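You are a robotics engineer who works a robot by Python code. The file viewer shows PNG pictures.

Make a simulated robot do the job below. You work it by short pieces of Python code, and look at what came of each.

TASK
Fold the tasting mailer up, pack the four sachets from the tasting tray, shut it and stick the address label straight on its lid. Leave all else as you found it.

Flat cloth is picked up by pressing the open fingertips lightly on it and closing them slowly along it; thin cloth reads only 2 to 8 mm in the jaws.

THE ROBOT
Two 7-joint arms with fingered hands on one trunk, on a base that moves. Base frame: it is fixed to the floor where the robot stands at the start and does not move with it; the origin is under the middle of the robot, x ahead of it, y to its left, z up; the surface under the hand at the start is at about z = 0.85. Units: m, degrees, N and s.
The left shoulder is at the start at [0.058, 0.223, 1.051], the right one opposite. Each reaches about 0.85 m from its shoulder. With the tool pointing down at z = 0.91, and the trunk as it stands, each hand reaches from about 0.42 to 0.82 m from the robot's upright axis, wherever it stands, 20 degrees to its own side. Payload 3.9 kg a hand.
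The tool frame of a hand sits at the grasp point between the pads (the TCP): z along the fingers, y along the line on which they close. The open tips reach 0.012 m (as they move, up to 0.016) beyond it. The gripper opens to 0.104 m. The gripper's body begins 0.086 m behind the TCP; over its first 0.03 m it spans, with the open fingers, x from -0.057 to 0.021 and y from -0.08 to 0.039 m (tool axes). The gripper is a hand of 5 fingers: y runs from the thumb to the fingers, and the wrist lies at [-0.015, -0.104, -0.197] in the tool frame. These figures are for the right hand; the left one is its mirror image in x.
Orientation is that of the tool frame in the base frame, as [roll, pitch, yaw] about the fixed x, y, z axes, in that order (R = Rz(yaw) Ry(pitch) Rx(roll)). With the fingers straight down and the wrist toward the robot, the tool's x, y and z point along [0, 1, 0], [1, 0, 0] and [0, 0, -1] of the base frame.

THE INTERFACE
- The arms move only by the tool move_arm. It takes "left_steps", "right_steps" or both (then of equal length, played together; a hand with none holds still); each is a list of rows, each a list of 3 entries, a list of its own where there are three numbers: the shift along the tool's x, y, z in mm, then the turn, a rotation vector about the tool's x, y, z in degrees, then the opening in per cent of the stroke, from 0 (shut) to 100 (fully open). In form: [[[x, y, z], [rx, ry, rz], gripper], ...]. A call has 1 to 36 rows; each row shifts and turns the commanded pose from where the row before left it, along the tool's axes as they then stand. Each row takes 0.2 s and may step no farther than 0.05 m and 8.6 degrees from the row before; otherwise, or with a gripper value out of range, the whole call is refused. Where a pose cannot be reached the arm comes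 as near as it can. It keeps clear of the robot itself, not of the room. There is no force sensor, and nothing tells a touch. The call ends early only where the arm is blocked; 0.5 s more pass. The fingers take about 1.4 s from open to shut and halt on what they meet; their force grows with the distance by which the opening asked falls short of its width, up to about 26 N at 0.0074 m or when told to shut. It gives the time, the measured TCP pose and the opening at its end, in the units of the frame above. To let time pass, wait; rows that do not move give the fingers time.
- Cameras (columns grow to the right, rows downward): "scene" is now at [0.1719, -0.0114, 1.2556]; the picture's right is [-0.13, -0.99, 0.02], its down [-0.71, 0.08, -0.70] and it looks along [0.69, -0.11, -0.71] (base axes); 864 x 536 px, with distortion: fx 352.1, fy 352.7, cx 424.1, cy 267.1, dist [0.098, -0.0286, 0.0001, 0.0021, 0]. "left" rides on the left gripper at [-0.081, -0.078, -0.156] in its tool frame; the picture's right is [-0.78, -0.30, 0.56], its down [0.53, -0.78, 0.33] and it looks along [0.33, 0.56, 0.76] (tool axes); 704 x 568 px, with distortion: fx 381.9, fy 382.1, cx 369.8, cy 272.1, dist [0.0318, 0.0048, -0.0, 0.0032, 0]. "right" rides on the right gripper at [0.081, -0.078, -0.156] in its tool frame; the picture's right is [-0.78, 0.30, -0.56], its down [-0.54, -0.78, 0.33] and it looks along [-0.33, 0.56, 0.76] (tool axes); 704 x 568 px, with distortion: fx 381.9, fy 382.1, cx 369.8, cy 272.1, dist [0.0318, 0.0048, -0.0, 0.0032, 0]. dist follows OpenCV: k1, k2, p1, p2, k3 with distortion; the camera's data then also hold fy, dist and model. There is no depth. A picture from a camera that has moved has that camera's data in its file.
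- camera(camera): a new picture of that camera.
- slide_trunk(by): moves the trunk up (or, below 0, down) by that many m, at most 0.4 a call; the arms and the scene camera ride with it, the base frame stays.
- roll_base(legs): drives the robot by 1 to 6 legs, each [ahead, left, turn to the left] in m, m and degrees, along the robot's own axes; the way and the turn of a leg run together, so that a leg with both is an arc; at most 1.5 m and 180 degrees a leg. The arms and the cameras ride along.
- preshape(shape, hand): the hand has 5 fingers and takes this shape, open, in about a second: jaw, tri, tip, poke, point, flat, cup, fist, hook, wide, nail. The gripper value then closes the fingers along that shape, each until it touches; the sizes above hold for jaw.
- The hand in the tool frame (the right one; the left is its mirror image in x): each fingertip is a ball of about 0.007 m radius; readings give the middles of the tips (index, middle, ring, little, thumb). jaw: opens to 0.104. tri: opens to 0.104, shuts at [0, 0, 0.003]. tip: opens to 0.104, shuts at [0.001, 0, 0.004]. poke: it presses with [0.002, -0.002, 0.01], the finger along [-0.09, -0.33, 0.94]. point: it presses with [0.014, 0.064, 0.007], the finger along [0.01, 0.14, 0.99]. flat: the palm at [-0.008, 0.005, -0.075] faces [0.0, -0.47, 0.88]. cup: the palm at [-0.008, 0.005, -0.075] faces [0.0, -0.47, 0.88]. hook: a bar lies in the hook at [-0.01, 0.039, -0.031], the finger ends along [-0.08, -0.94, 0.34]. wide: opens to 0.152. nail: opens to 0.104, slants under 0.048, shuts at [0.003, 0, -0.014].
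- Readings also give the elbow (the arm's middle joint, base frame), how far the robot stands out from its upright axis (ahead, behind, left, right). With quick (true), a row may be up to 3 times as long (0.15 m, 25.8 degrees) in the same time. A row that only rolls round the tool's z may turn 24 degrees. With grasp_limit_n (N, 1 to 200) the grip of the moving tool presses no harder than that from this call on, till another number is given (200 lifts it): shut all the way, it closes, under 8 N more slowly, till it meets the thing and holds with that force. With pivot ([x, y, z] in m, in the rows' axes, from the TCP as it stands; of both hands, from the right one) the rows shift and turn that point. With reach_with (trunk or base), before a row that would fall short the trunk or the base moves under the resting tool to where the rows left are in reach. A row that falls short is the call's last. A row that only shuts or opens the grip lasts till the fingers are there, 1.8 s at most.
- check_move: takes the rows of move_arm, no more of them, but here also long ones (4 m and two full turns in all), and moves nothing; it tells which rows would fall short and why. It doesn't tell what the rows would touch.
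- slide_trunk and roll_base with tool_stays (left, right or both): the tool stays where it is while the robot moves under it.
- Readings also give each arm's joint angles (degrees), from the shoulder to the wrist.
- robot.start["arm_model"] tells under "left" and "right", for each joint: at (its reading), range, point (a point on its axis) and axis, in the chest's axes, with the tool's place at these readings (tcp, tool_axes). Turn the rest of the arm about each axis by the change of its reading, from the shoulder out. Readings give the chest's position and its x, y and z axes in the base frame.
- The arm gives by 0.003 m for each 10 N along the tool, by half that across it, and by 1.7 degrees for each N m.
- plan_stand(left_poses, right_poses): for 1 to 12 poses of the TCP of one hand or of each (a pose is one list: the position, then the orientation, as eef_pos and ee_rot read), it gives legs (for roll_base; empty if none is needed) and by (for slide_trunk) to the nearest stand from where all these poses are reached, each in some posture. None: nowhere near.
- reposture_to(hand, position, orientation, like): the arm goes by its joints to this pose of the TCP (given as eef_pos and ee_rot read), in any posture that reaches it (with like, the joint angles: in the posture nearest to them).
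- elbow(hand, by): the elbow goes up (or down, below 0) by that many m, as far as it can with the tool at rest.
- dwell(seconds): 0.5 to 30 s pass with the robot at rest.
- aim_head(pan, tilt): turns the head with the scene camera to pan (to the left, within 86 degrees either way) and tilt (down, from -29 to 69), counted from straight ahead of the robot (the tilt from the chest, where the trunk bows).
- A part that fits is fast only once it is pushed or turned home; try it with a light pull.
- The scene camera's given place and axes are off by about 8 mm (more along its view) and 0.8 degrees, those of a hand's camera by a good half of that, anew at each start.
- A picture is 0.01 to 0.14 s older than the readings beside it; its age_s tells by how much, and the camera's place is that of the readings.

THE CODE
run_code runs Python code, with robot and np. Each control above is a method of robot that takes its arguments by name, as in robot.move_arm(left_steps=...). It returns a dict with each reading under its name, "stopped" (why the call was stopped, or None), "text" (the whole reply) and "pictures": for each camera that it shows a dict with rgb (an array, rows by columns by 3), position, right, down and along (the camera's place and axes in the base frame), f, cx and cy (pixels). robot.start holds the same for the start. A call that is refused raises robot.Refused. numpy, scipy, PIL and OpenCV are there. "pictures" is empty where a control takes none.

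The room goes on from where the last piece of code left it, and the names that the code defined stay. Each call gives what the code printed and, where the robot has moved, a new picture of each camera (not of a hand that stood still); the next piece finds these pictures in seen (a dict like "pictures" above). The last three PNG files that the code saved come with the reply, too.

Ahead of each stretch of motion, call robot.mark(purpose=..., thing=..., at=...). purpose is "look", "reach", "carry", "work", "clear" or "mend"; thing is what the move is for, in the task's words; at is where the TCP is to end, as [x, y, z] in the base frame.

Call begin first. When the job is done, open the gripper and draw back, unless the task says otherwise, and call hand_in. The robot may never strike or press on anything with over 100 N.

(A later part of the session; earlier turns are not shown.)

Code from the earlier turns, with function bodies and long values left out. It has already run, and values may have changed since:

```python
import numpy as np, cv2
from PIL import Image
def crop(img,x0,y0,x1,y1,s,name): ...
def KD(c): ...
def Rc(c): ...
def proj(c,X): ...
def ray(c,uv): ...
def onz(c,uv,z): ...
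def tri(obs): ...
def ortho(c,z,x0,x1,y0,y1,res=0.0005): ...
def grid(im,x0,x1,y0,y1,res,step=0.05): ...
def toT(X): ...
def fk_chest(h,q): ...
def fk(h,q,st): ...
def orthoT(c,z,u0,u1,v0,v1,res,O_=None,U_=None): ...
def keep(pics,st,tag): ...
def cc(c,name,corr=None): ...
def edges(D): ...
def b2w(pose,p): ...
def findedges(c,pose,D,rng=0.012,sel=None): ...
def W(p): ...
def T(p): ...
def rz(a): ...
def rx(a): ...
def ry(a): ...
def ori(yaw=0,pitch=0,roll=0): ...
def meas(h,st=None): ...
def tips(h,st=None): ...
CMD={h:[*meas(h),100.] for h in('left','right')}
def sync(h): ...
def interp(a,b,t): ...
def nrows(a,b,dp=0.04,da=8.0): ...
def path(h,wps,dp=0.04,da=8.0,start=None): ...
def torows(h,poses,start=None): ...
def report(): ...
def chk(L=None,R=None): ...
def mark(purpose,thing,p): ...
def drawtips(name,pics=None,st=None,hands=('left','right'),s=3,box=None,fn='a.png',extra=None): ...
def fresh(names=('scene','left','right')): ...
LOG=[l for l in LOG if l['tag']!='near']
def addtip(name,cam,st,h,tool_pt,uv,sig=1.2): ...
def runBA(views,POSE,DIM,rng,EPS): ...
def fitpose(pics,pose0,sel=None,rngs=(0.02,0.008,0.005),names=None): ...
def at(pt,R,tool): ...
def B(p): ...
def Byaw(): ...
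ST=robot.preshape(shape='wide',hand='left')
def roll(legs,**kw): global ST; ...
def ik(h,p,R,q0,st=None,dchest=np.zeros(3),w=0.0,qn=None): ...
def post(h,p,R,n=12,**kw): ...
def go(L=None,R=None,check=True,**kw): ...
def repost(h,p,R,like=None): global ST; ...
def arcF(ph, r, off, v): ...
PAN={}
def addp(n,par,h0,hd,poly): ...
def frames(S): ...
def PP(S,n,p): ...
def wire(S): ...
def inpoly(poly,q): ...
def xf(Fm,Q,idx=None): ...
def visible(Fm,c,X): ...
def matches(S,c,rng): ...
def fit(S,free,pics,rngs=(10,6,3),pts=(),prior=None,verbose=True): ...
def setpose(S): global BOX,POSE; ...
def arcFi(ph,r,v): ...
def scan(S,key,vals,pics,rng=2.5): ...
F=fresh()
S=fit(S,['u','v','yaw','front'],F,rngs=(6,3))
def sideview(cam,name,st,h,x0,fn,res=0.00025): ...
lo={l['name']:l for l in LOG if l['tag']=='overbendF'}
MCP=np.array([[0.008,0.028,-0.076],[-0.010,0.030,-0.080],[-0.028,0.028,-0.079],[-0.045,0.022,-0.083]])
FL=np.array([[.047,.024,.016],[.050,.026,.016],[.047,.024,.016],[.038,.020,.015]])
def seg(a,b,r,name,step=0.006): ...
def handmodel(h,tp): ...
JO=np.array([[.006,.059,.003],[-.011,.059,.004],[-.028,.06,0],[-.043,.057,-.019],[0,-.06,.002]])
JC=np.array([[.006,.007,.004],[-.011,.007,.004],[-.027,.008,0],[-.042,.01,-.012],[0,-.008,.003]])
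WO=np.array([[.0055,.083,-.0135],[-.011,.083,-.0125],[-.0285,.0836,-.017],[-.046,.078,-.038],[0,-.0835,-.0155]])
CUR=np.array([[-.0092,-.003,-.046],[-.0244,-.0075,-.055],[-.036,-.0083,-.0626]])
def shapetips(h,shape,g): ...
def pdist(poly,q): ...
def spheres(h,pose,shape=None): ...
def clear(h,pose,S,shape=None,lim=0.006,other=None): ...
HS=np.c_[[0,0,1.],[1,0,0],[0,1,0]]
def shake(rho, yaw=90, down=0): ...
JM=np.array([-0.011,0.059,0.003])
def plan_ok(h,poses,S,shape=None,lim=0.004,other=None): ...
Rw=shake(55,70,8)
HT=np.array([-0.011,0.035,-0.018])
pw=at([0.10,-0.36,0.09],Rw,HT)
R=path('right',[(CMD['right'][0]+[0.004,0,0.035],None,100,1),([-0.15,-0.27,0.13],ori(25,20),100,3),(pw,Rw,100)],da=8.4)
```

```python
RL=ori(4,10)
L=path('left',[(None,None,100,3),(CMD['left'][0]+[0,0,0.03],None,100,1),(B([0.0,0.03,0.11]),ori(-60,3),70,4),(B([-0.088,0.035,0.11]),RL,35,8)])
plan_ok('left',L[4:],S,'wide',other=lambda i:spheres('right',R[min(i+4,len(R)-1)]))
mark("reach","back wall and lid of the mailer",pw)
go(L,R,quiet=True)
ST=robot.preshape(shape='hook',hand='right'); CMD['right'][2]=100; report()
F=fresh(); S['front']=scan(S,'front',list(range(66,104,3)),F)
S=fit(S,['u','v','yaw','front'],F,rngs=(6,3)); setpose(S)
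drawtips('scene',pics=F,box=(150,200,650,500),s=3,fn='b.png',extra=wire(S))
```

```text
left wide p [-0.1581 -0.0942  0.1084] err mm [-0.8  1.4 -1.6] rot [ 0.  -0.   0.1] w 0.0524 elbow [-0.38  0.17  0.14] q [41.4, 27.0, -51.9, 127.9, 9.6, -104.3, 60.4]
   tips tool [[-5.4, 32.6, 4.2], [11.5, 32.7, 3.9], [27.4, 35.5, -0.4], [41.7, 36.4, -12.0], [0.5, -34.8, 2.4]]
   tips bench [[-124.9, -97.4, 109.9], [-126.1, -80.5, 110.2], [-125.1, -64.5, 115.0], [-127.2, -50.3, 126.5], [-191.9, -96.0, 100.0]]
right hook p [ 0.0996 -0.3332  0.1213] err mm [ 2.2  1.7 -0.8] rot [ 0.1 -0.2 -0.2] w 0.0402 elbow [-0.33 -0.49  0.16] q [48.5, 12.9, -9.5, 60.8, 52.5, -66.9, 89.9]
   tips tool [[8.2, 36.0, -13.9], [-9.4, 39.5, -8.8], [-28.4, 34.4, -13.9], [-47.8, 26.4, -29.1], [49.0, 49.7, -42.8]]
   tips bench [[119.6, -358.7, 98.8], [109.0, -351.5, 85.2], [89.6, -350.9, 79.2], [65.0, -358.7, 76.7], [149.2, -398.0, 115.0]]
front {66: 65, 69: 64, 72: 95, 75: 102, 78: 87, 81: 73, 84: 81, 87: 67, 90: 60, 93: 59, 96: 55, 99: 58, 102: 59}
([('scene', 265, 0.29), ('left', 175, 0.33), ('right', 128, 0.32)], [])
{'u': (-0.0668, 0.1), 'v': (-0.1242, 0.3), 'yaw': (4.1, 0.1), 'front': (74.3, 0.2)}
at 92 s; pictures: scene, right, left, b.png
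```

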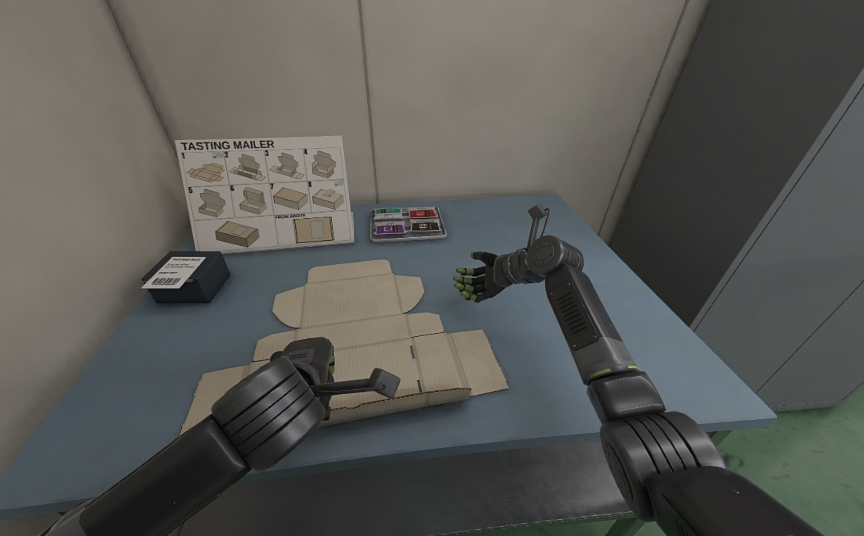

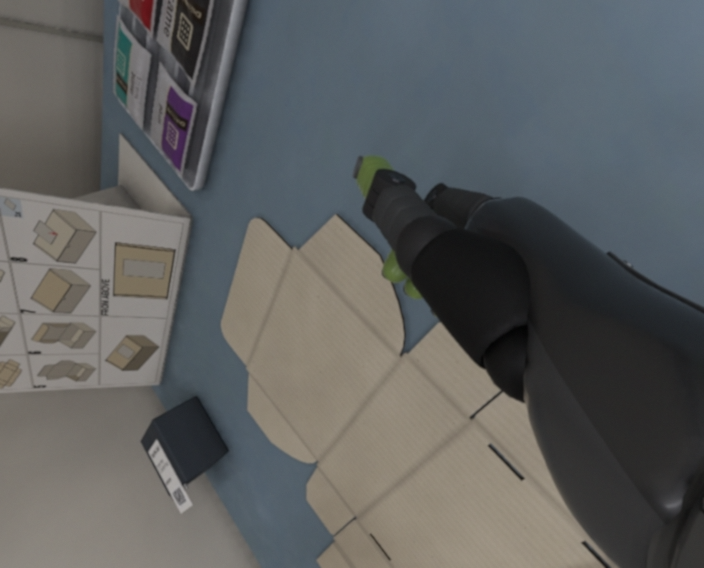

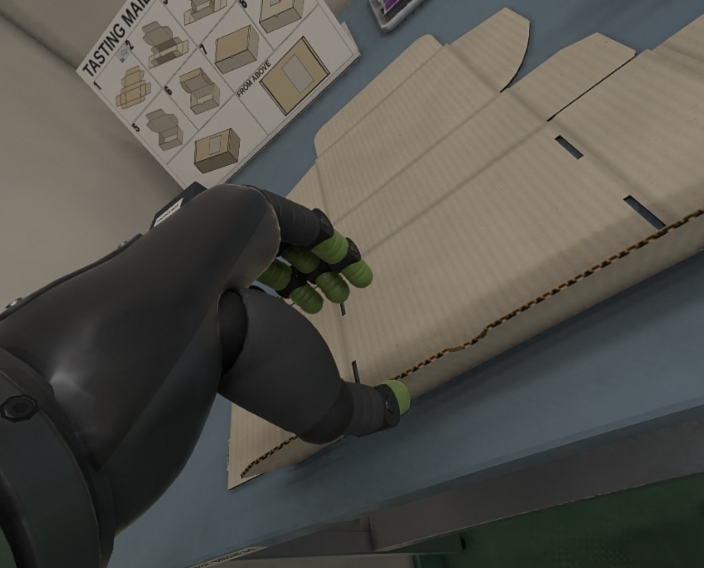

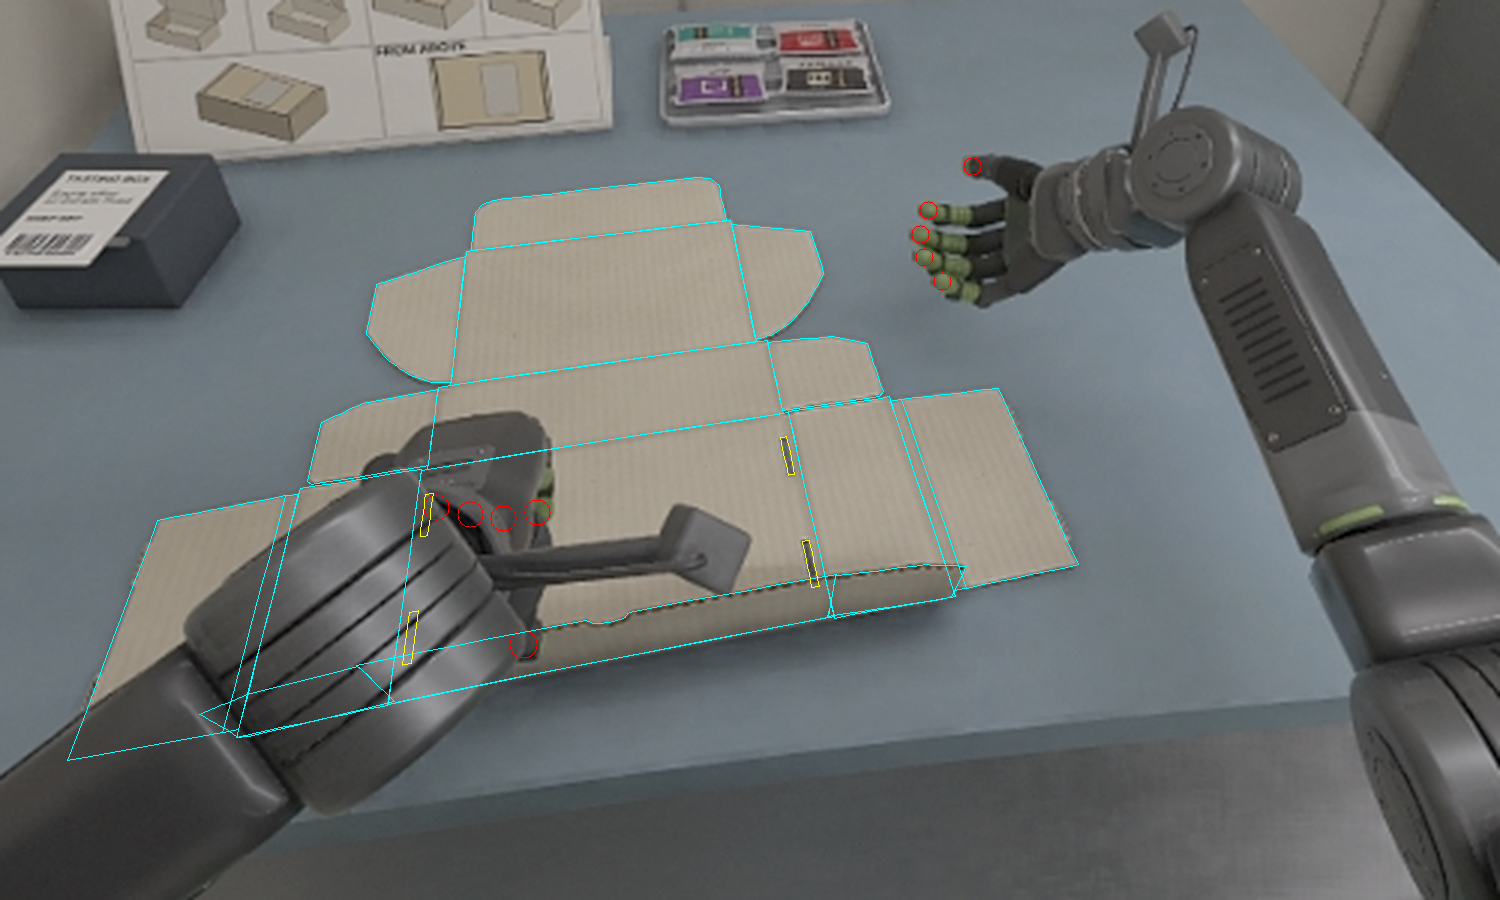

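```python
HK=np.array(ST['right_fingertips']).copy()
RL=ori(4.1,15); pp=arcF(74.3,0.054,0.0,0.035); pin=np.array([0,0,0.003])
L=path('left',[(at(pp+[-0.006,0,0.02],RL,pin),RL,30,1),(at(pp,RL,pin),RL,20,2)])
plan_ok('left',L,S,'wide')
mark("reach","front wall of the mailer",L[-1][0])
go(L=L,quiet=True)
go(L=path('left',[(None,None,0,1)]),grasp_limit_n=18)
```

```text
t 95.2
left wide p [-0.1643 -0.0965  0.0565] err mm [ 0.2 -0.4  0.1] rot [ 0.2 -0.2  0.2] w 0.0014 elbow [-0.41  0.18  0.12] q [33.6, 30.1, -57.9, 127.0, -2.9, -94.3, 64.8]
   tips tool [[-6.1, 4.1, 2.9], [10.8, 4.9, 3.0], [28.1, 3.8, 0.5], [43.0, 3.2, -12.1], [-0.4, -8.5, 1.7]]
   tips bench [[-159.2, -102.2, 54.8], [-159.5, -85.3, 54.8], [-162.4, -68.2, 56.9], [-167.1, -53.5, 68.9], [-172.0, -97.4, 52.7]]
right hook p [ 0.0992 -0.333   0.1209] err mm [ 1.8  1.8 -1.2] rot [ 0.1 -0.2 -0.2] w 0.0398 elbow [-0.33 -0.49  0.16] q [48.4, 12.9, -9.5, 60.8, 52.5, -66.9, 89.9]
   tips tool [[8.3, 32.0, -16.3], [-9.6, 37.1, -11.0], [-27.7, 30.6, -16.1], [-46.7, 22.7, -30.9], [49.0, 49.7, -42.8]]
   tips bench [[116.4, -359.6, 102.0], [106.5, -352.6, 86.9], [87.1, -351.7, 82.6], [63.1, -359.3, 80.2], [148.9, -397.8, 114.6]]
at 95 s; pictures: scene, left
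```

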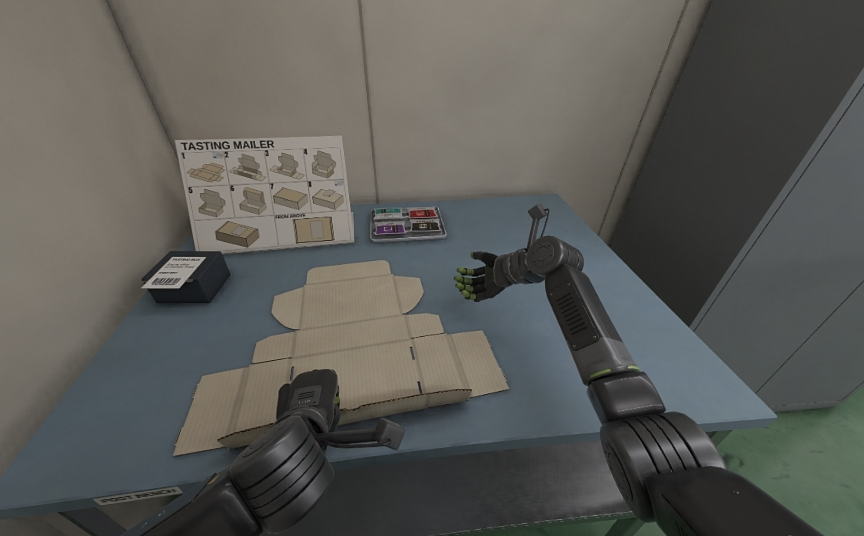

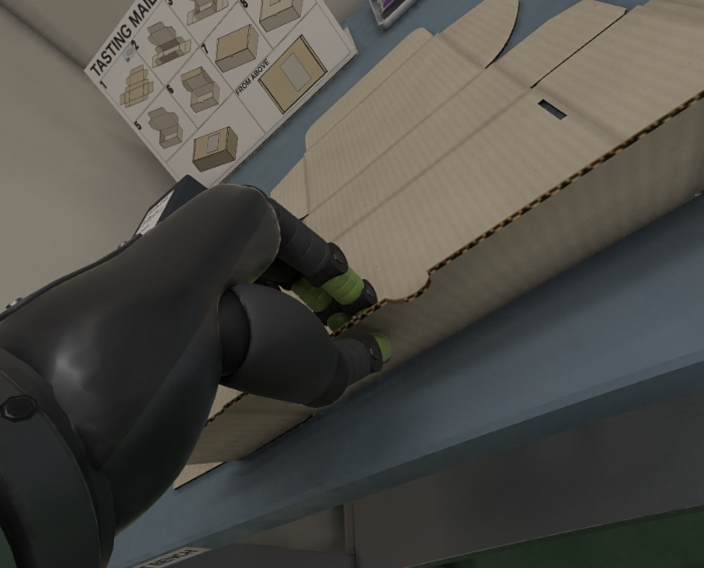

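```python
def carry_pose(S0,S1,pose,panel='front'):
    R0,t0=frames(S0)[panel]; R1,t1=frames(S1)[panel]; Rr=R1@R0.T
    return [t1+Rr@(pose[0]-t0),Rr@pose[1],pose[2]]
G0=list(CMD['left']); S0=dict(S); L=[]
for t in (0.15,0.35,0.6,0.85,1.0):
    s=dict(S0,u=S0['u']+t*(-0.095-S0['u']),v=S0['v']+t*(-0.135-S0['v']),yaw=S0['yaw']*(1-t),front=S0['front']-min(1,t*1.3)*19)
    L.append(carry_pose(S0,s,G0))
mark("carry","tasting mailer",L[-1][0])
go(L=L)
F=fresh()
def tilted(S,u,v,yaw,tilt,**kw):  # base tipped about its front crease
    s=dict(S,yaw=yaw,pit=-tilt,rol=0.,**kw); c=np.array([u,v,0.0028])+rz(yaw)@[-0.0797,0,0]
    o=c+rz(yaw)@ry(-tilt)@[0.0797,0,0]; s.update(u=o[0],v=o[1],z=o[2]); return s
best=max(range(0,20,2),key=lambda t:len(matches(tilted(S,-0.095,-0.135,0,t,front=55+t),cc(F['scene'],'scene'),3))); print(best)
S1=fit(tilted(S,-0.095,-0.135,0,best,front=55+best),['u','v','z','yaw','pit','rol','front','back','lid'],F,rngs=(10,6,3))
drawtips('scene',pics=F,box=(150,200,650,500),s=3,fn='b.png',extra=wire(S1))
```

```text
t 96.6
left wide p [-0.2081 -0.0981  0.0488] err mm [-1.2  1.9  0.4] rot [-0.2 -0.1 -0.2] w 0.0002 elbow [-0.47  0.21  0.11] q [23.1, 36.7, -71.1, 132.8, -36.3, -84.5, 75.3]
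   tips tool [[-11.3, 4.6, 3.4], [9.3, 4.0, 2.7], [27.8, 1.6, -0.9], [42.9, 2.1, -13.7], [-2.9, -7.8, 2.2]]
   tips bench [[-202.4, -109.4, 48.6], [-203.3, -88.8, 48.8], [-207.4, -70.3, 50.3], [-214.2, -55.2, 61.2], [-213.4, -101.0, 42.6]]
right hook p [ 0.0991 -0.3328  0.1212] err mm [ 1.7  2.1 -0.9] rot [ 0.1 -0.2 -0.2] w 0.0398 elbow [-0.33 -0.49  0.16] q [48.5, 12.9, -9.5, 60.7, 52.5, -66.9, 89.9]
   tips tool [[8.3, 32.0, -16.3], [-9.6, 37.1, -11.0], [-27.7, 30.6, -16.1], [-46.7, 22.7, -30.9], [49.0, 49.7, -42.8]]
   tips bench [[116.3, -359.3, 102.3], [106.4, -352.3, 87.2], [87.0, -351.5, 82.9], [63.0, -359.0, 80.5], [148.8, -397.5, 114.9]]
0
([('scene', 227, 0.65), ('left', 74, 0.36), ('right', 39, 0.14)], [])
{'u': (-0.0945, 0.5), 'v': (-0.1184, 0.8), 'z': (0.003, 0.6), 'yaw': (5.6, 0.2), 'pit': (1.8, 0.2), 'rol': (-1.5, 0.2), 'front': (54.2, 0.6), 'back': (2.1, 0.7), 'lid': (-0.1, 0.7)}
at 97 s; pictures: scene, left, b.png
```

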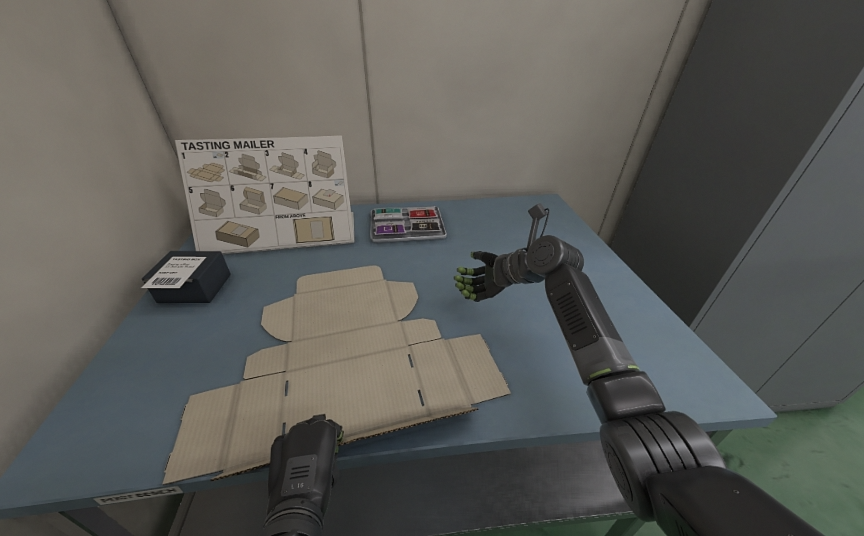

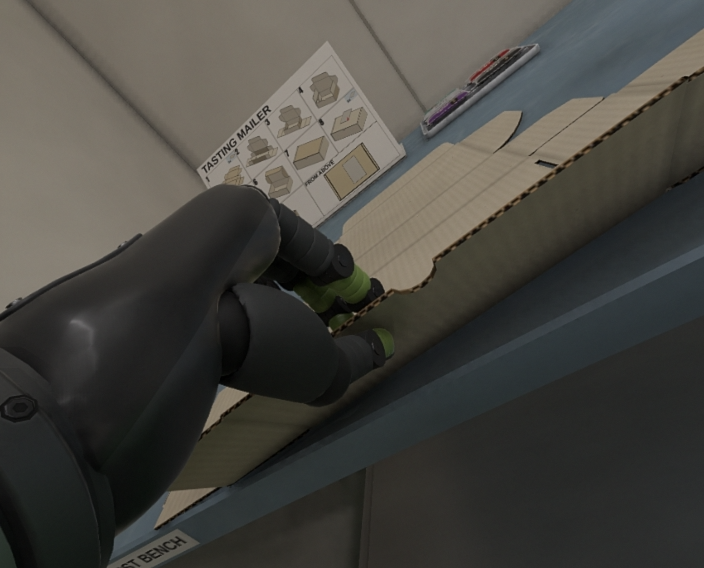

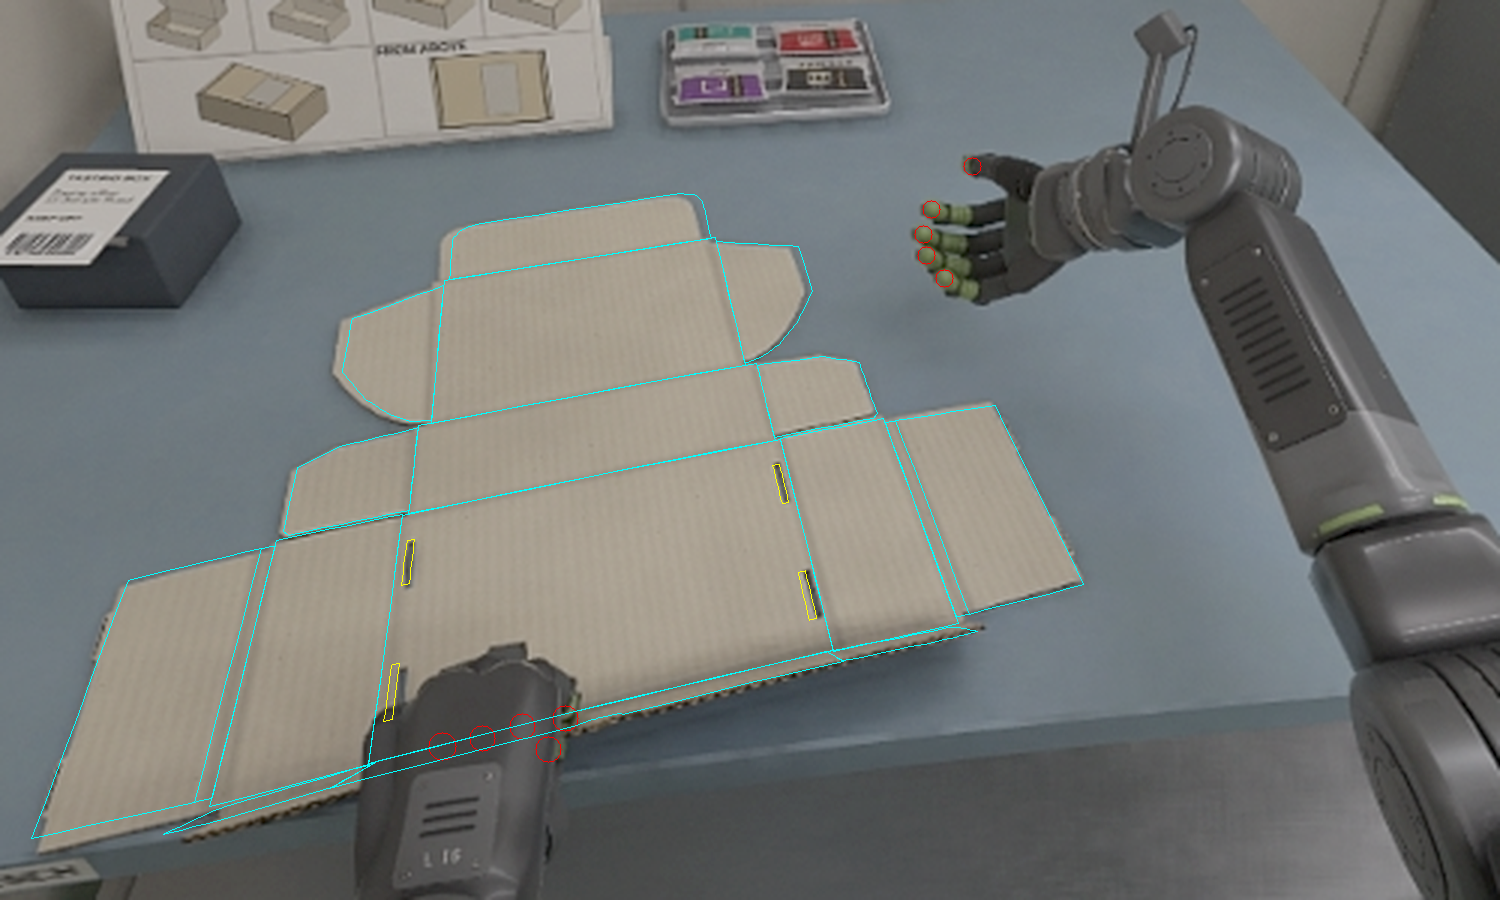

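```python
S=fit(dict(S1,z=0.0028,pit=0,rol=0,back=0,lid=0,yaw=7,u=-0.096,v=-0.12),['u','v','yaw','front'],F,rngs=(10,6,3)); setpose(S)
p0=CMD['left'][0].copy(); RL=ori(5,14); p1=p0+[0.04,0.008,0.165]
L=path('left',[(p0+[0.006,0.001,0.015],ori(1,31),0,1),(p1,RL,0,6)])
mark("carry","tasting mailer",p1)
go(L=L)
F=fresh()
def hung(S,tilt,**kw):  # tilted on the far edge
    far=PP(dict(S,z=0.0028,pit=0,rol=0),'tuck',[0.379,0]); o=far+rz(S['yaw'])@ry(tilt)@[-0.379,0,0]
    return dict(S,u=o[0],v=o[1],z=o[2],pit=tilt,**kw)
best=max(range(10,26,1),key=lambda t:len(matches(hung(S,t,front=60),cc(F['scene'],'scene'),3))); print(best)
S1=fit(hung(S,best,front=60),['u','v','z','yaw','pit','rol','front','back','lid','outL','outR'],F,rngs=(14,10,6,3))
drawtips('scene',pics=F,box=(100,200,650,536),s=2,fn='b.png',extra=wire(S1))
```

```text
([('scene', 287, 0.28), ('left', 116, 0.33), ('right', 121, 0.35)], [])
{'u': (-0.0951, 0.2), 'v': (-0.1218, 0.3), 'yaw': (7.7, 0.1), 'front': (56.4, 0.2)}
t 98.5
left wide p [-0.1696 -0.0916  0.2118] err mm [-2.7  0.4 -1.6] rot [ 0.1  0.2 -0.2] w 0.0002 elbow [-0.31  0.18  0.24] q [64.3, 29.9, -57.6, 133.9, 27.0, -115.7, 72.8]
   tips tool [[-6.8, 4.9, 4.3], [11.2, 4.2, 2.5], [26.8, 3.0, 0.4], [42.1, 2.3, -12.7], [-1.7, -8.0, 2.4]]
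   tips bench [[-163.2, -97.9, 208.8], [-166.0, -80.1, 210.4], [-169.1, -64.7, 212.2], [-174.3, -49.8, 224.8], [-176.6, -94.0, 207.5]]
right hook p [ 0.0991 -0.333   0.1209] err mm [ 1.7  1.9 -1.2] rot [ 0.1 -0.2 -0.2] w 0.0398 elbow [-0.33 -0.49  0.16] q [48.3, 13.0, -9.5, 61.1, 52.4, -67.0, 90.0]
   tips tool [[8.3, 32.0, -16.3], [-9.6, 37.1, -11.0], [-27.7, 30.6, -16.1], [-46.7, 22.7, -30.9], [49.0, 49.7, -42.8]]
   tips bench [[116.3, -359.5, 102.0], [106.4, -352.5, 86.9], [87.0, -351.7, 82.6], [62.9, -359.3, 80.2], [148.7, -397.8, 114.6]]
18
([('scene', 185, 0.2), ('left', 192, 0.16), ('right', 92, 0.35)], [])
{'u': (-0.086, 0.2), 'v': (-0.1084, 0.5), 'z': (0.1263, 0.4), 'yaw': (11.8, 0.1), 'pit': (19.3, 0.2), 'rol': (1.7, 0.1), 'front': (66.9, 0.4), 'back': (0.6, 0.6), 'lid': (0.0, 0.6), 'outL': (0.4, 0.3), 'outR': (0.6, 0.3)}
at 99 s; pictures: scene, left, b.png
```

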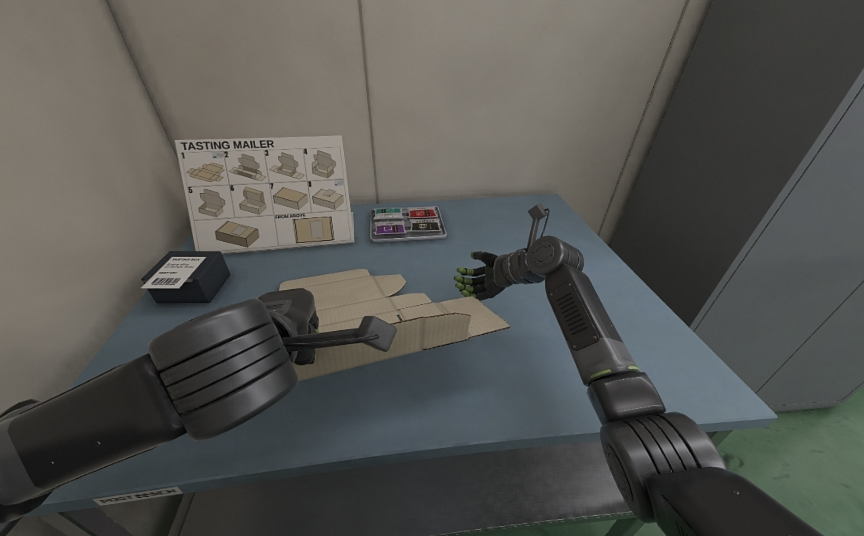

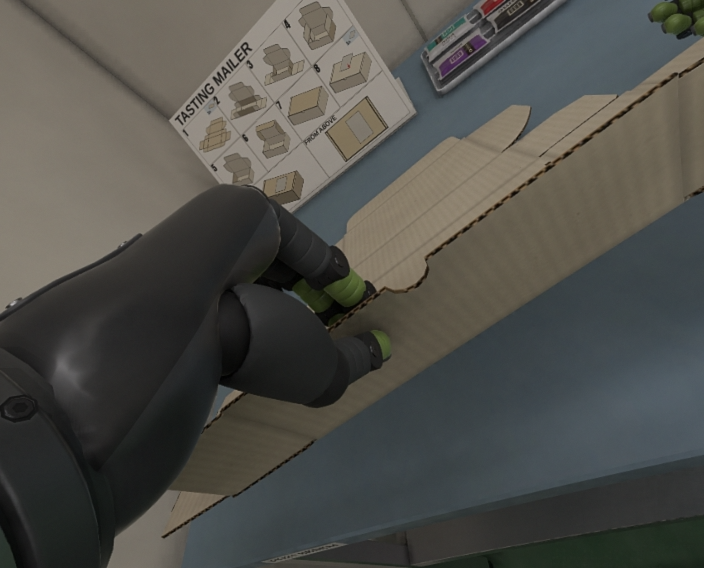

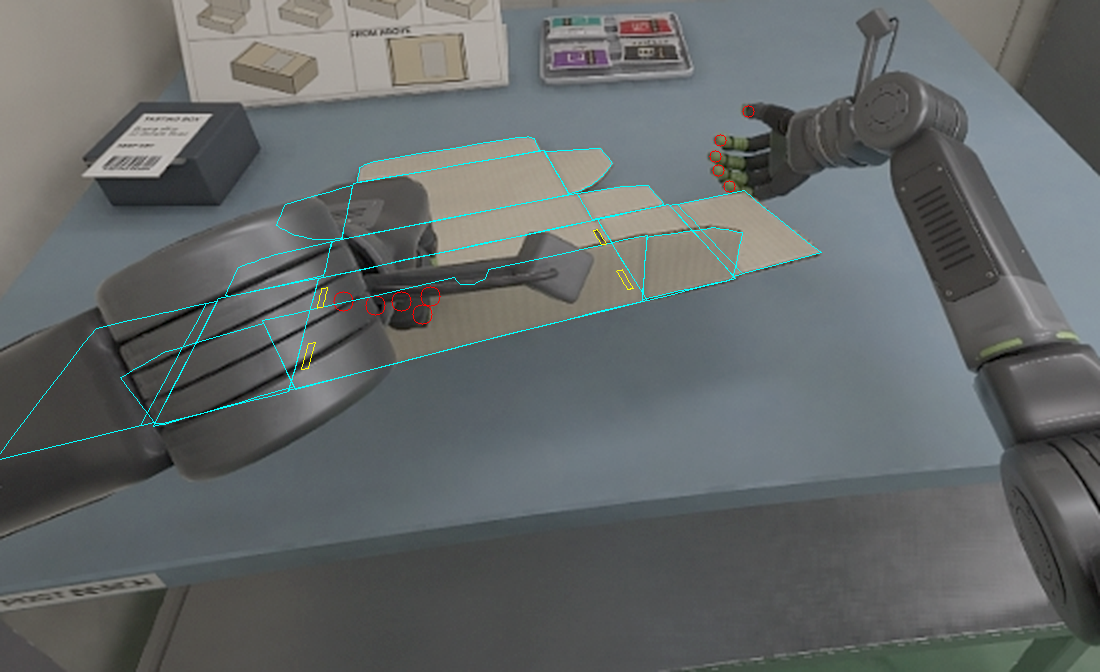

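```python
HK=np.array(ST['right_fingertips']).copy()
pc=meas('left')[0]; dv=np.array([0.0,-0.012,0.0]); dy=-12.5
o=pc+rz(dy)@(np.array([S1['u'],S1['v'],S1['z']])-pc)+dv
S2=dict(S1,u=o[0],v=o[1],z=o[2],yaw=S1['yaw']+dy); print(np.round(o,3))
print(clear('right',CMD['right'],S2,HK,lim=0.03))
for rho,yaw,dn,u_,v_ in ((75,75,5,0.205,-0.14),(80,85,5,0.205,-0.14),(70,85,5,0.195,-0.135),(85,80,8,0.2,-0.135)):
    R_=shake(rho,yaw,dn); tip=PP(S2,'dustR',[u_,v_,-0.012]); p=at(tip,R_,HK[0])
    print(rho,yaw,dn,np.round(tip,3),clear('right',[p,R_,100],S2,HK,lim=0.012)); print('    ',[np.round(x,2) for x in ik('right',p,R_,np.array(ST['right_joint angles']))])
```

```text
[-0.092 -0.138  0.126]
{}
75 75 5 [ 0.095 -0.28   0.045] {'palm|earBR': -10, 'thumb3|dustR': -8, 'thumb2|dustR': -2, 'index3|dustR': 2, 'middle1|bench': 5, 'ring1|bench': 5, 'ring2|bench': 6}
     [array([ 55.85,  11.81, -29.  ,  44.16,  71.81, -64.61,  99.07]), np.float64(0.0), array([-0.3 , -0.48,  0.19]), array([-0.  , -0.43,  0.19]), np.float64(34.81)]
80 85 5 [ 0.095 -0.28   0.045] {'thumb3|dustR': -9, 'palm|earBR': -2, 'thumb2|dustR': -2, 'index3|dustR': 2, 'middle1|bench': 6, 'ring1|bench': 7, 'middle2|bench': 7}
     [array([ 72.54,   4.07, -27.65,   7.31,  78.12, -72.38,  75.78]), np.float64(3.06), array([-0.26, -0.43,  0.27]), array([ 0.03, -0.44,  0.19]), np.float64(5.31)]
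70 85 5 [ 0.086 -0.275  0.048] {'thumb3|dustR': -6, 'palm|earBR': -4, 'thumb2|dustR': 2, 'index3|dustR': 2, 'ring1|bench': 6, 'ring2|bench': 7, 'middle1|bench': 8}
     [array([ 57.7 ,  11.33, -28.38,  39.41,  76.08, -68.74,  83.96]), np.float64(0.0), array([-0.3 , -0.47,  0.2 ]), array([ 0.  , -0.44,  0.18]), np.float64(34.33)]
85 80 8 [ 0.091 -0.275  0.046] {'palm|earBR': -16, 'thumb3|dustR': -7, 'thumb2|dustR': -4, 'index3|dustR': 2, 'little1|earBR': 6, 'ring1|earBR': 9, 'middle1|bench': 10}
     [array([ 68.27,   8.01, -39.55,  22.97,  83.3 , -71.45,  94.66]), np.float64(0.0), array([-0.27, -0.45,  0.25]), array([ 0.03, -0.43,  0.2 ]), np.float64(20.97)]
at 99 s; pictures: none, as the robot has not moved
```

```python
def jtip(h,g,i=0): return shapetips(h,'jaw',g)[i]
for g,rho,yaw,dn,u_,v_ in ((60,80,75,5,0.21,-0.125),(60,85,75,0,0.21,-0.125),(60,90,70,0,0.215,-0.125),(80,85,72,3,0.215,-0.125),(80,95,70,3,0.215,-0.125)):
    R_=shake(rho,yaw,dn); tip=PP(S2,'dustR',[u_,v_,-0.017]); p=at(tip,R_,jtip('right',g))
    print(g,rho,yaw,dn,np.round(tip,3),clear('right',[p,R_,g],S2,'jaw',lim=0.012)); print('    ',[np.round(x,2) for x in ik('right',p,R_,np.array(ST['right_joint angles']))])
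```

```text
60 80 75 5 [ 0.099 -0.265  0.039] {'palm|earBR': -9, 'index3|dustR': 7, 'index1|dustR': 9, 'index3|lid': 12}
     [array([ 59.06,  11.39, -30.11,  38.99,  74.52, -67.49, 100.33]), np.float64(0.0), array([-0.29, -0.47,  0.2 ]), array([ 0.01, -0.43,  0.19]), np.float64(34.39)]
60 85 75 0 [ 0.099 -0.265  0.039] {'palm|earBR': -5, 'index3|dustR': 7, 'index3|lid': 12}
     [array([ 61.47,   9.16, -24.93,  29.23,  77.74, -70.05,  95.15]), np.float64(0.0), array([-0.29, -0.46,  0.21]), array([ 0.01, -0.45,  0.18]), np.float64(27.23)]
60 90 70 0 [ 0.103 -0.265  0.037] {'palm|earBR': -10, 'index3|dustR': 7, 'index3|lid': 12}
     [array([ 61.37,   8.27, -22.62,  29.13,  74.9 , -69.51, 102.36]), np.float64(0.0), array([-0.29, -0.46,  0.21]), array([ 0.01, -0.45,  0.18]), np.float64(27.13)]
80 85 72 3 [ 0.103 -0.265  0.037] {'palm|earBR': -14, 'little1|earBR': 3, 'index1|dustR': 5, 'ring1|earBR': 7, 'index3|dustR': 7, 'index2|dustR': 11, 'index3|lid': 12}
     [array([ 60.47,  10.49, -28.34,  36.44,  75.12, -68.56, 104.49]), np.float64(0.0), array([-0.29, -0.47,  0.21]), array([ 0.01, -0.44,  0.2 ]), np.float64(33.49)]
80 95 70 3 [ 0.103 -0.265  0.037] {'palm|earBR': -17, 'little1|earBR': -6, 'ring1|earBR': 3, 'index1|dustR': 6, 'index3|dustR': 7, 'middle3|dustR': 11, 'index2|dustR': 11}
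     [array([ 69.47,   6.85, -31.88,  17.49,  82.22, -71.26, 103.47]), np.float64(0.0), array([-0.27, -0.45,  0.25]), array([ 0.03, -0.44,  0.2 ]), np.float64(15.49)]
at 99 s; pictures: none, as the robot has not moved
```

```python
dv=np.array([-0.008,-0.008,0.0]); dy=-14.
o=pc+rz(dy)@(np.array([S1['u'],S1['v'],S1['z']])-pc)+dv
S2=dict(S1,u=o[0],v=o[1],z=o[2],yaw=S1['yaw']+dy); print(np.round(o,3),S2['yaw'])
sh=T(fk('right',ST['right_joint angles'],ST)[2][1]); res=[]
for g in (50,70):
  for rho in (60,70,80):
    for yaw in (72,80,88):
      for dn in (-5,2,9):
        for u_ in (0.20,0.215):
          for v_ in (-0.125,-0.135):
            R_=shake(rho,yaw,dn); tip=PP(S2,'dustR',[u_,v_,-0.016]); p=at(tip,R_,jtip('right',g))
            c=clear('right',[p,R_,g],S2,'jaw',lim=0.012); m=min(c.values()) if c else 12
            D=np.linalg.norm(p+R_@[-.015,-.104,-.197]-sh)
            if m>=4 and D<0.607: res.append((v_,m,round(D,3),g,rho,yaw,dn,u_))
for r in sorted(res,key=lambda r:(-r[0],-r[1]))[:25]: print(r)
```

```text
[-0.101 -0.136  0.126] -2.21818069933739
(-0.125, 6, np.float64(0.598), 50, 60, 88, 2, 0.2)
(-0.125, 6, np.float64(0.587), 70, 70, 80, -5, 0.2)
(-0.125, 6, np.float64(0.602), 70, 70, 80, -5, 0.215)
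(-0.125, 5, np.float64(0.594), 50, 70, 80, -5, 0.2)
(-0.125, 5, np.float64(0.587), 50, 70, 80, 2, 0.2)
(-0.125, 5, np.float64(0.602), 50, 70, 80, 2, 0.215)
(-0.125, 5, np.float64(0.6), 50, 80, 72, -5, 0.215)
(-0.125, 5, np.float64(0.599), 70, 60, 88, -5, 0.2)
(-0.125, 5, np.float64(0.606), 70, 80, 80, -5, 0.2)
(-0.125, 4, np.float64(0.585), 50, 80, 72, -5, 0.2)
(-0.125, 4, np.float64(0.58), 70, 60, 80, 2, 0.215)
(-0.125, 4, np.float64(0.59), 70, 60, 88, 2, 0.2)
(-0.125, 4, np.float64(0.606), 70, 70, 88, 2, 0.2)
(-0.135, 6, np.float64(0.567), 50, 60, 80, 9, 0.2)
(-0.135, 6, np.float64(0.582), 50, 60, 80, 9, 0.215)
(-0.135, 6, np.float64(0.59), 50, 60, 88, 9, 0.2)
(-0.135, 6, np.float64(0.563), 50, 70, 72, 2, 0.2)
(-0.135, 6, np.float64(0.587), 50, 70, 80, 2, 0.2)
(-0.135, 6, np.float64(0.582), 50, 70, 80, 9, 0.2)
(-0.135, 6, np.float64(0.597), 50, 70, 80, 9, 0.215)
(-0.135, 6, np.float64(0.606), 50, 70, 88, 9, 0.2)
(-0.135, 6, np.float64(0.585), 50, 80, 72, -5, 0.2)
(-0.135, 6, np.float64(0.605), 50, 80, 80, 2, 0.2)
(-0.135, 6, np.float64(0.565), 70, 60, 80, 2, 0.2)
(-0.135, 6, np.float64(0.59), 70, 60, 88, 2, 0.2)
at 99 s; pictures: none, as the robot has not moved
```

```python
mark("reach","back wall and lid of the mailer",[0.09,-0.33,0.07])
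ST=robot.preshape(shape='jaw',hand='right'); CMD['right'][2]=100
Rj=shake(70,80,0); g=60
ppre=at(PP(S2,'dustR',[0.205,-0.21,-0.016])+[0,0,0.004],Rj,jtip('right',g))
L=path('left',[(CMD['left'][0]+dv,rz(dy)@CMD['left'][1],0,5)])
R=path('right',[(ppre+[0.005,-0.02,0.02],Rj,g,4),(ppre,Rj,g,2)])
plan_ok('right',R,S2,'jaw')
go(L,R)
F=fresh()
S2=fit(S2,['u','v','z','yaw','pit','rol','front','back'],F,rngs=(20,14,10,6,3))
drawtips('scene',pics=F,box=(100,200,650,536),s=2,fn='b.png',extra=wire(S2))
```

```text
t 101.3
left wide p [-0.1766 -0.099   0.2126] err mm [-1.6  1.  -0.8] rot [-0.1 -0.   0.1] w 0.0002 elbow [-0.33  0.21  0.24] q [63.5, 36.3, -56.1, 136.5, 33.7, -101.9, 64.6]
   tips tool [[-6.3, 5.6, 3.8], [10.8, 5.6, 3.8], [27.8, 2.5, -0.7], [42.6, 2.3, -12.8], [-1.7, -8.0, 2.4]]
   tips bench [[-171.3, -106.2, 210.3], [-168.6, -89.3, 210.3], [-170.0, -71.9, 213.9], [-170.7, -56.8, 225.6], [-183.9, -99.5, 208.3]]
right jaw p [ 0.0603 -0.3532  0.0766] err mm [ 1.4 -0.4 -0.1] rot [ 0.2 -0.   0.2] w 0.062 elbow [-0.32 -0.5   0.17] q [49.9, 14.4, -4.2, 45.3, 66.3, -78.4, 79.2]
   tips tool [[7.1, 38.4, 4.3], [-10.9, 37.7, 3.4], [-26.8, 38.2, 0.1], [-42.3, 40.7, -13.7], [0.5, -38.5, 2.6]]
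   tips bench [[80.5, -352.2, 42.9], [63.4, -350.2, 37.4], [48.2, -350.8, 31.6], [32.3, -362.1, 23.9], [48.3, -348.6, 113.0]]
([('scene', 201, 0.2), ('left', 180, 0.13), ('right', 123, 0.31)], [])
{'u': (-0.0997, 0.2), 'v': (-0.1322, 0.4), 'z': (0.1282, 0.2), 'yaw': (0.6, 0.1), 'pit': (19.7, 0.1), 'rol': (2.5, 0.1), 'front': (68.4, 0.4), 'back': (0.9, 0.2)}
at 101 s; pictures: scene, right, left, b.png
```

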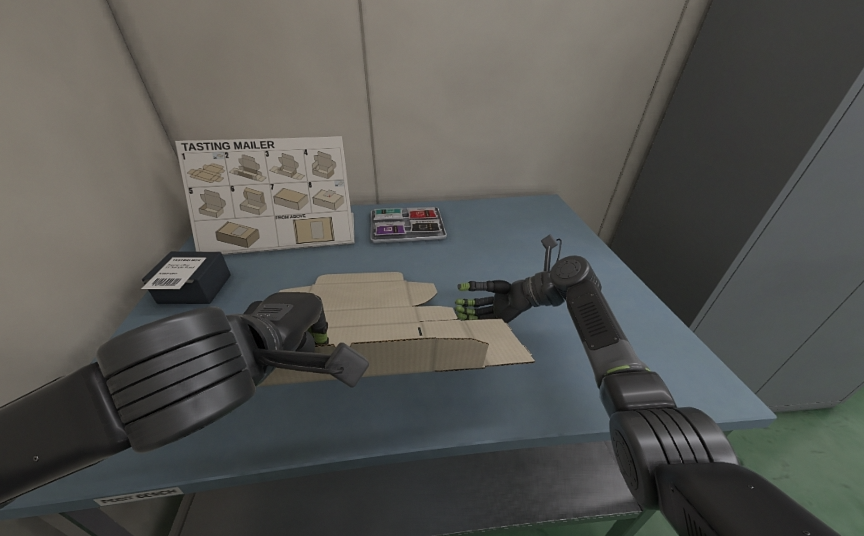

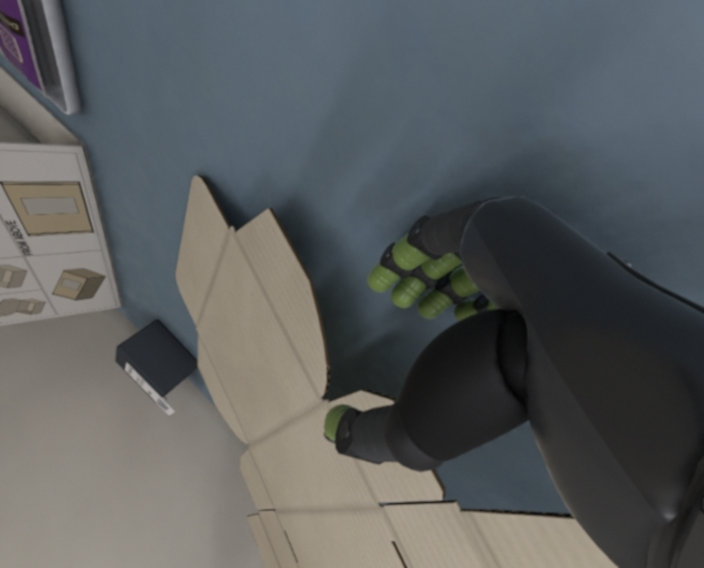

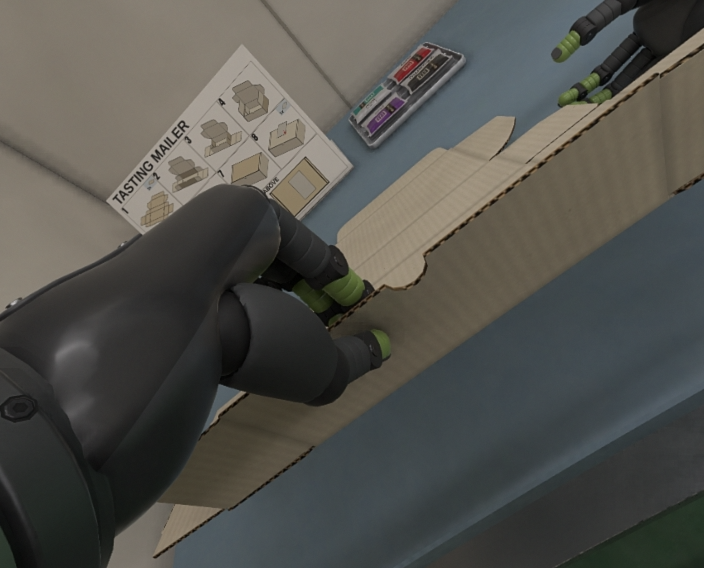

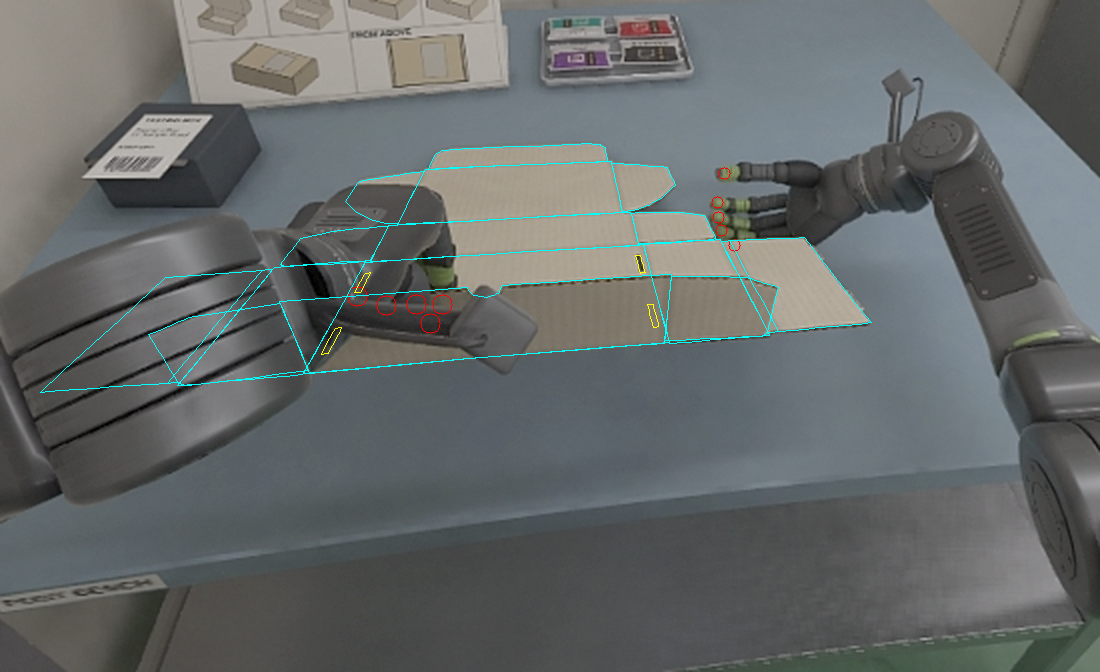

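```python
JT=np.array(ST['right_fingertips']).copy()
pin_=at(PP(S2,'dustR',[0.200,-0.130,-0.0155]),Rj,JT[0])
R=path('right',[(at(PP(S2,'dustR',[0.200,-0.19,-0.0155]),Rj,JT[0]),Rj,g,1),(pin_,Rj,g,3)])
plan_ok('right',R,S2,JT,lim=0.007)
mark("reach","back wall and lid of the mailer",pin_)
go(R=R,quiet=True)
p1=np.array([-0.207,-0.103,0.050]); RL=ori(-9,27)
mark("carry","tasting mailer",p1)
go(L=path('left',[(p1+[0.003,0,0.015],ori(-9,26),0,6),(p1,RL,0,2)]))
F=fresh()
best=max(range(4,16,1),key=lambda t:len(matches(tilted(S2,-0.10,-0.133,0.5,t,front=58+t,back=0),cc(F['scene'],'scene'),3))); print(best)
S3=fit(tilted(S2,-0.10,-0.133,0.5,best,front=58+best,back=0),['u','v','z','yaw','pit','rol','front','back','lid'],F,rngs=(14,10,6,3))
drawtips('scene',pics=F,box=(100,200,650,536),s=2,fn='b.png',extra=wire(S3))
```

```text
right 1 [ 0.063 -0.3    0.075] {'index3|dustR': 6}
right 2 [ 0.063 -0.28   0.076] {'index3|dustR': 6}
right 3 [ 0.063 -0.261  0.076] {'palm|earBR': 5, 'index3|dustR': 6}
t 104.7
left wide p [-0.2094 -0.1022  0.052 ] err mm [-2.4  0.8  2. ] rot [ 0.   0.1 -0.1] w 0.0002 elbow [-0.43  0.24  0.16] q [37.0, 43.5, -78.1, 135.9, -18.2, -80.7, 77.1]
   tips tool [[-5.7, 3.9, 3.7], [10.1, 3.6, 3.5], [26.3, 0.3, 0.0], [41.8, 1.3, -13.6], [0.0, -8.4, 2.2]]
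   tips bench [[-205.2, -108.6, 50.5], [-203.1, -93.0, 50.5], [-205.1, -76.2, 52.2], [-207.9, -60.1, 64.8], [-215.8, -101.2, 46.2]]
right jaw p [ 0.0629 -0.2601  0.0767] err mm [-0.5  0.5  0.2] rot [ 0.2 -0.1  0. ] w 0.0622 elbow [-0.32 -0.45  0.15] q [48.7, 6.6, -7.6, 49.5, 61.2, -72.9, 86.3]
   tips tool [[7.1, 38.4, 4.3], [-10.9, 37.7, 3.4], [-26.8, 38.2, 0.1], [-42.3, 40.7, -13.7], [-0.4, -38.9, 3.2]]
   tips bench [[83.2, -259.1, 43.1], [66.1, -257.0, 37.6], [51.0, -257.7, 31.6], [35.2, -269.0, 23.9], [50.0, -254.7, 113.1]]
10
([('scene', 270, 0.36), ('left', 112, 0.42), ('right', 147, 0.27)], [])
{'u': (-0.1083, 0.2), 'v': (-0.135, 0.3), 'z': (0.0165, 0.2), 'yaw': (0.6, 0.1), 'pit': (-11.1, 0.2), 'rol': (0.2, 0.1), 'front': (76.4, 0.4), 'back': (0.2, 0.6), 'lid': (-0.8, 0.6)}
at 105 s; pictures: scene, right, left, b.png
```

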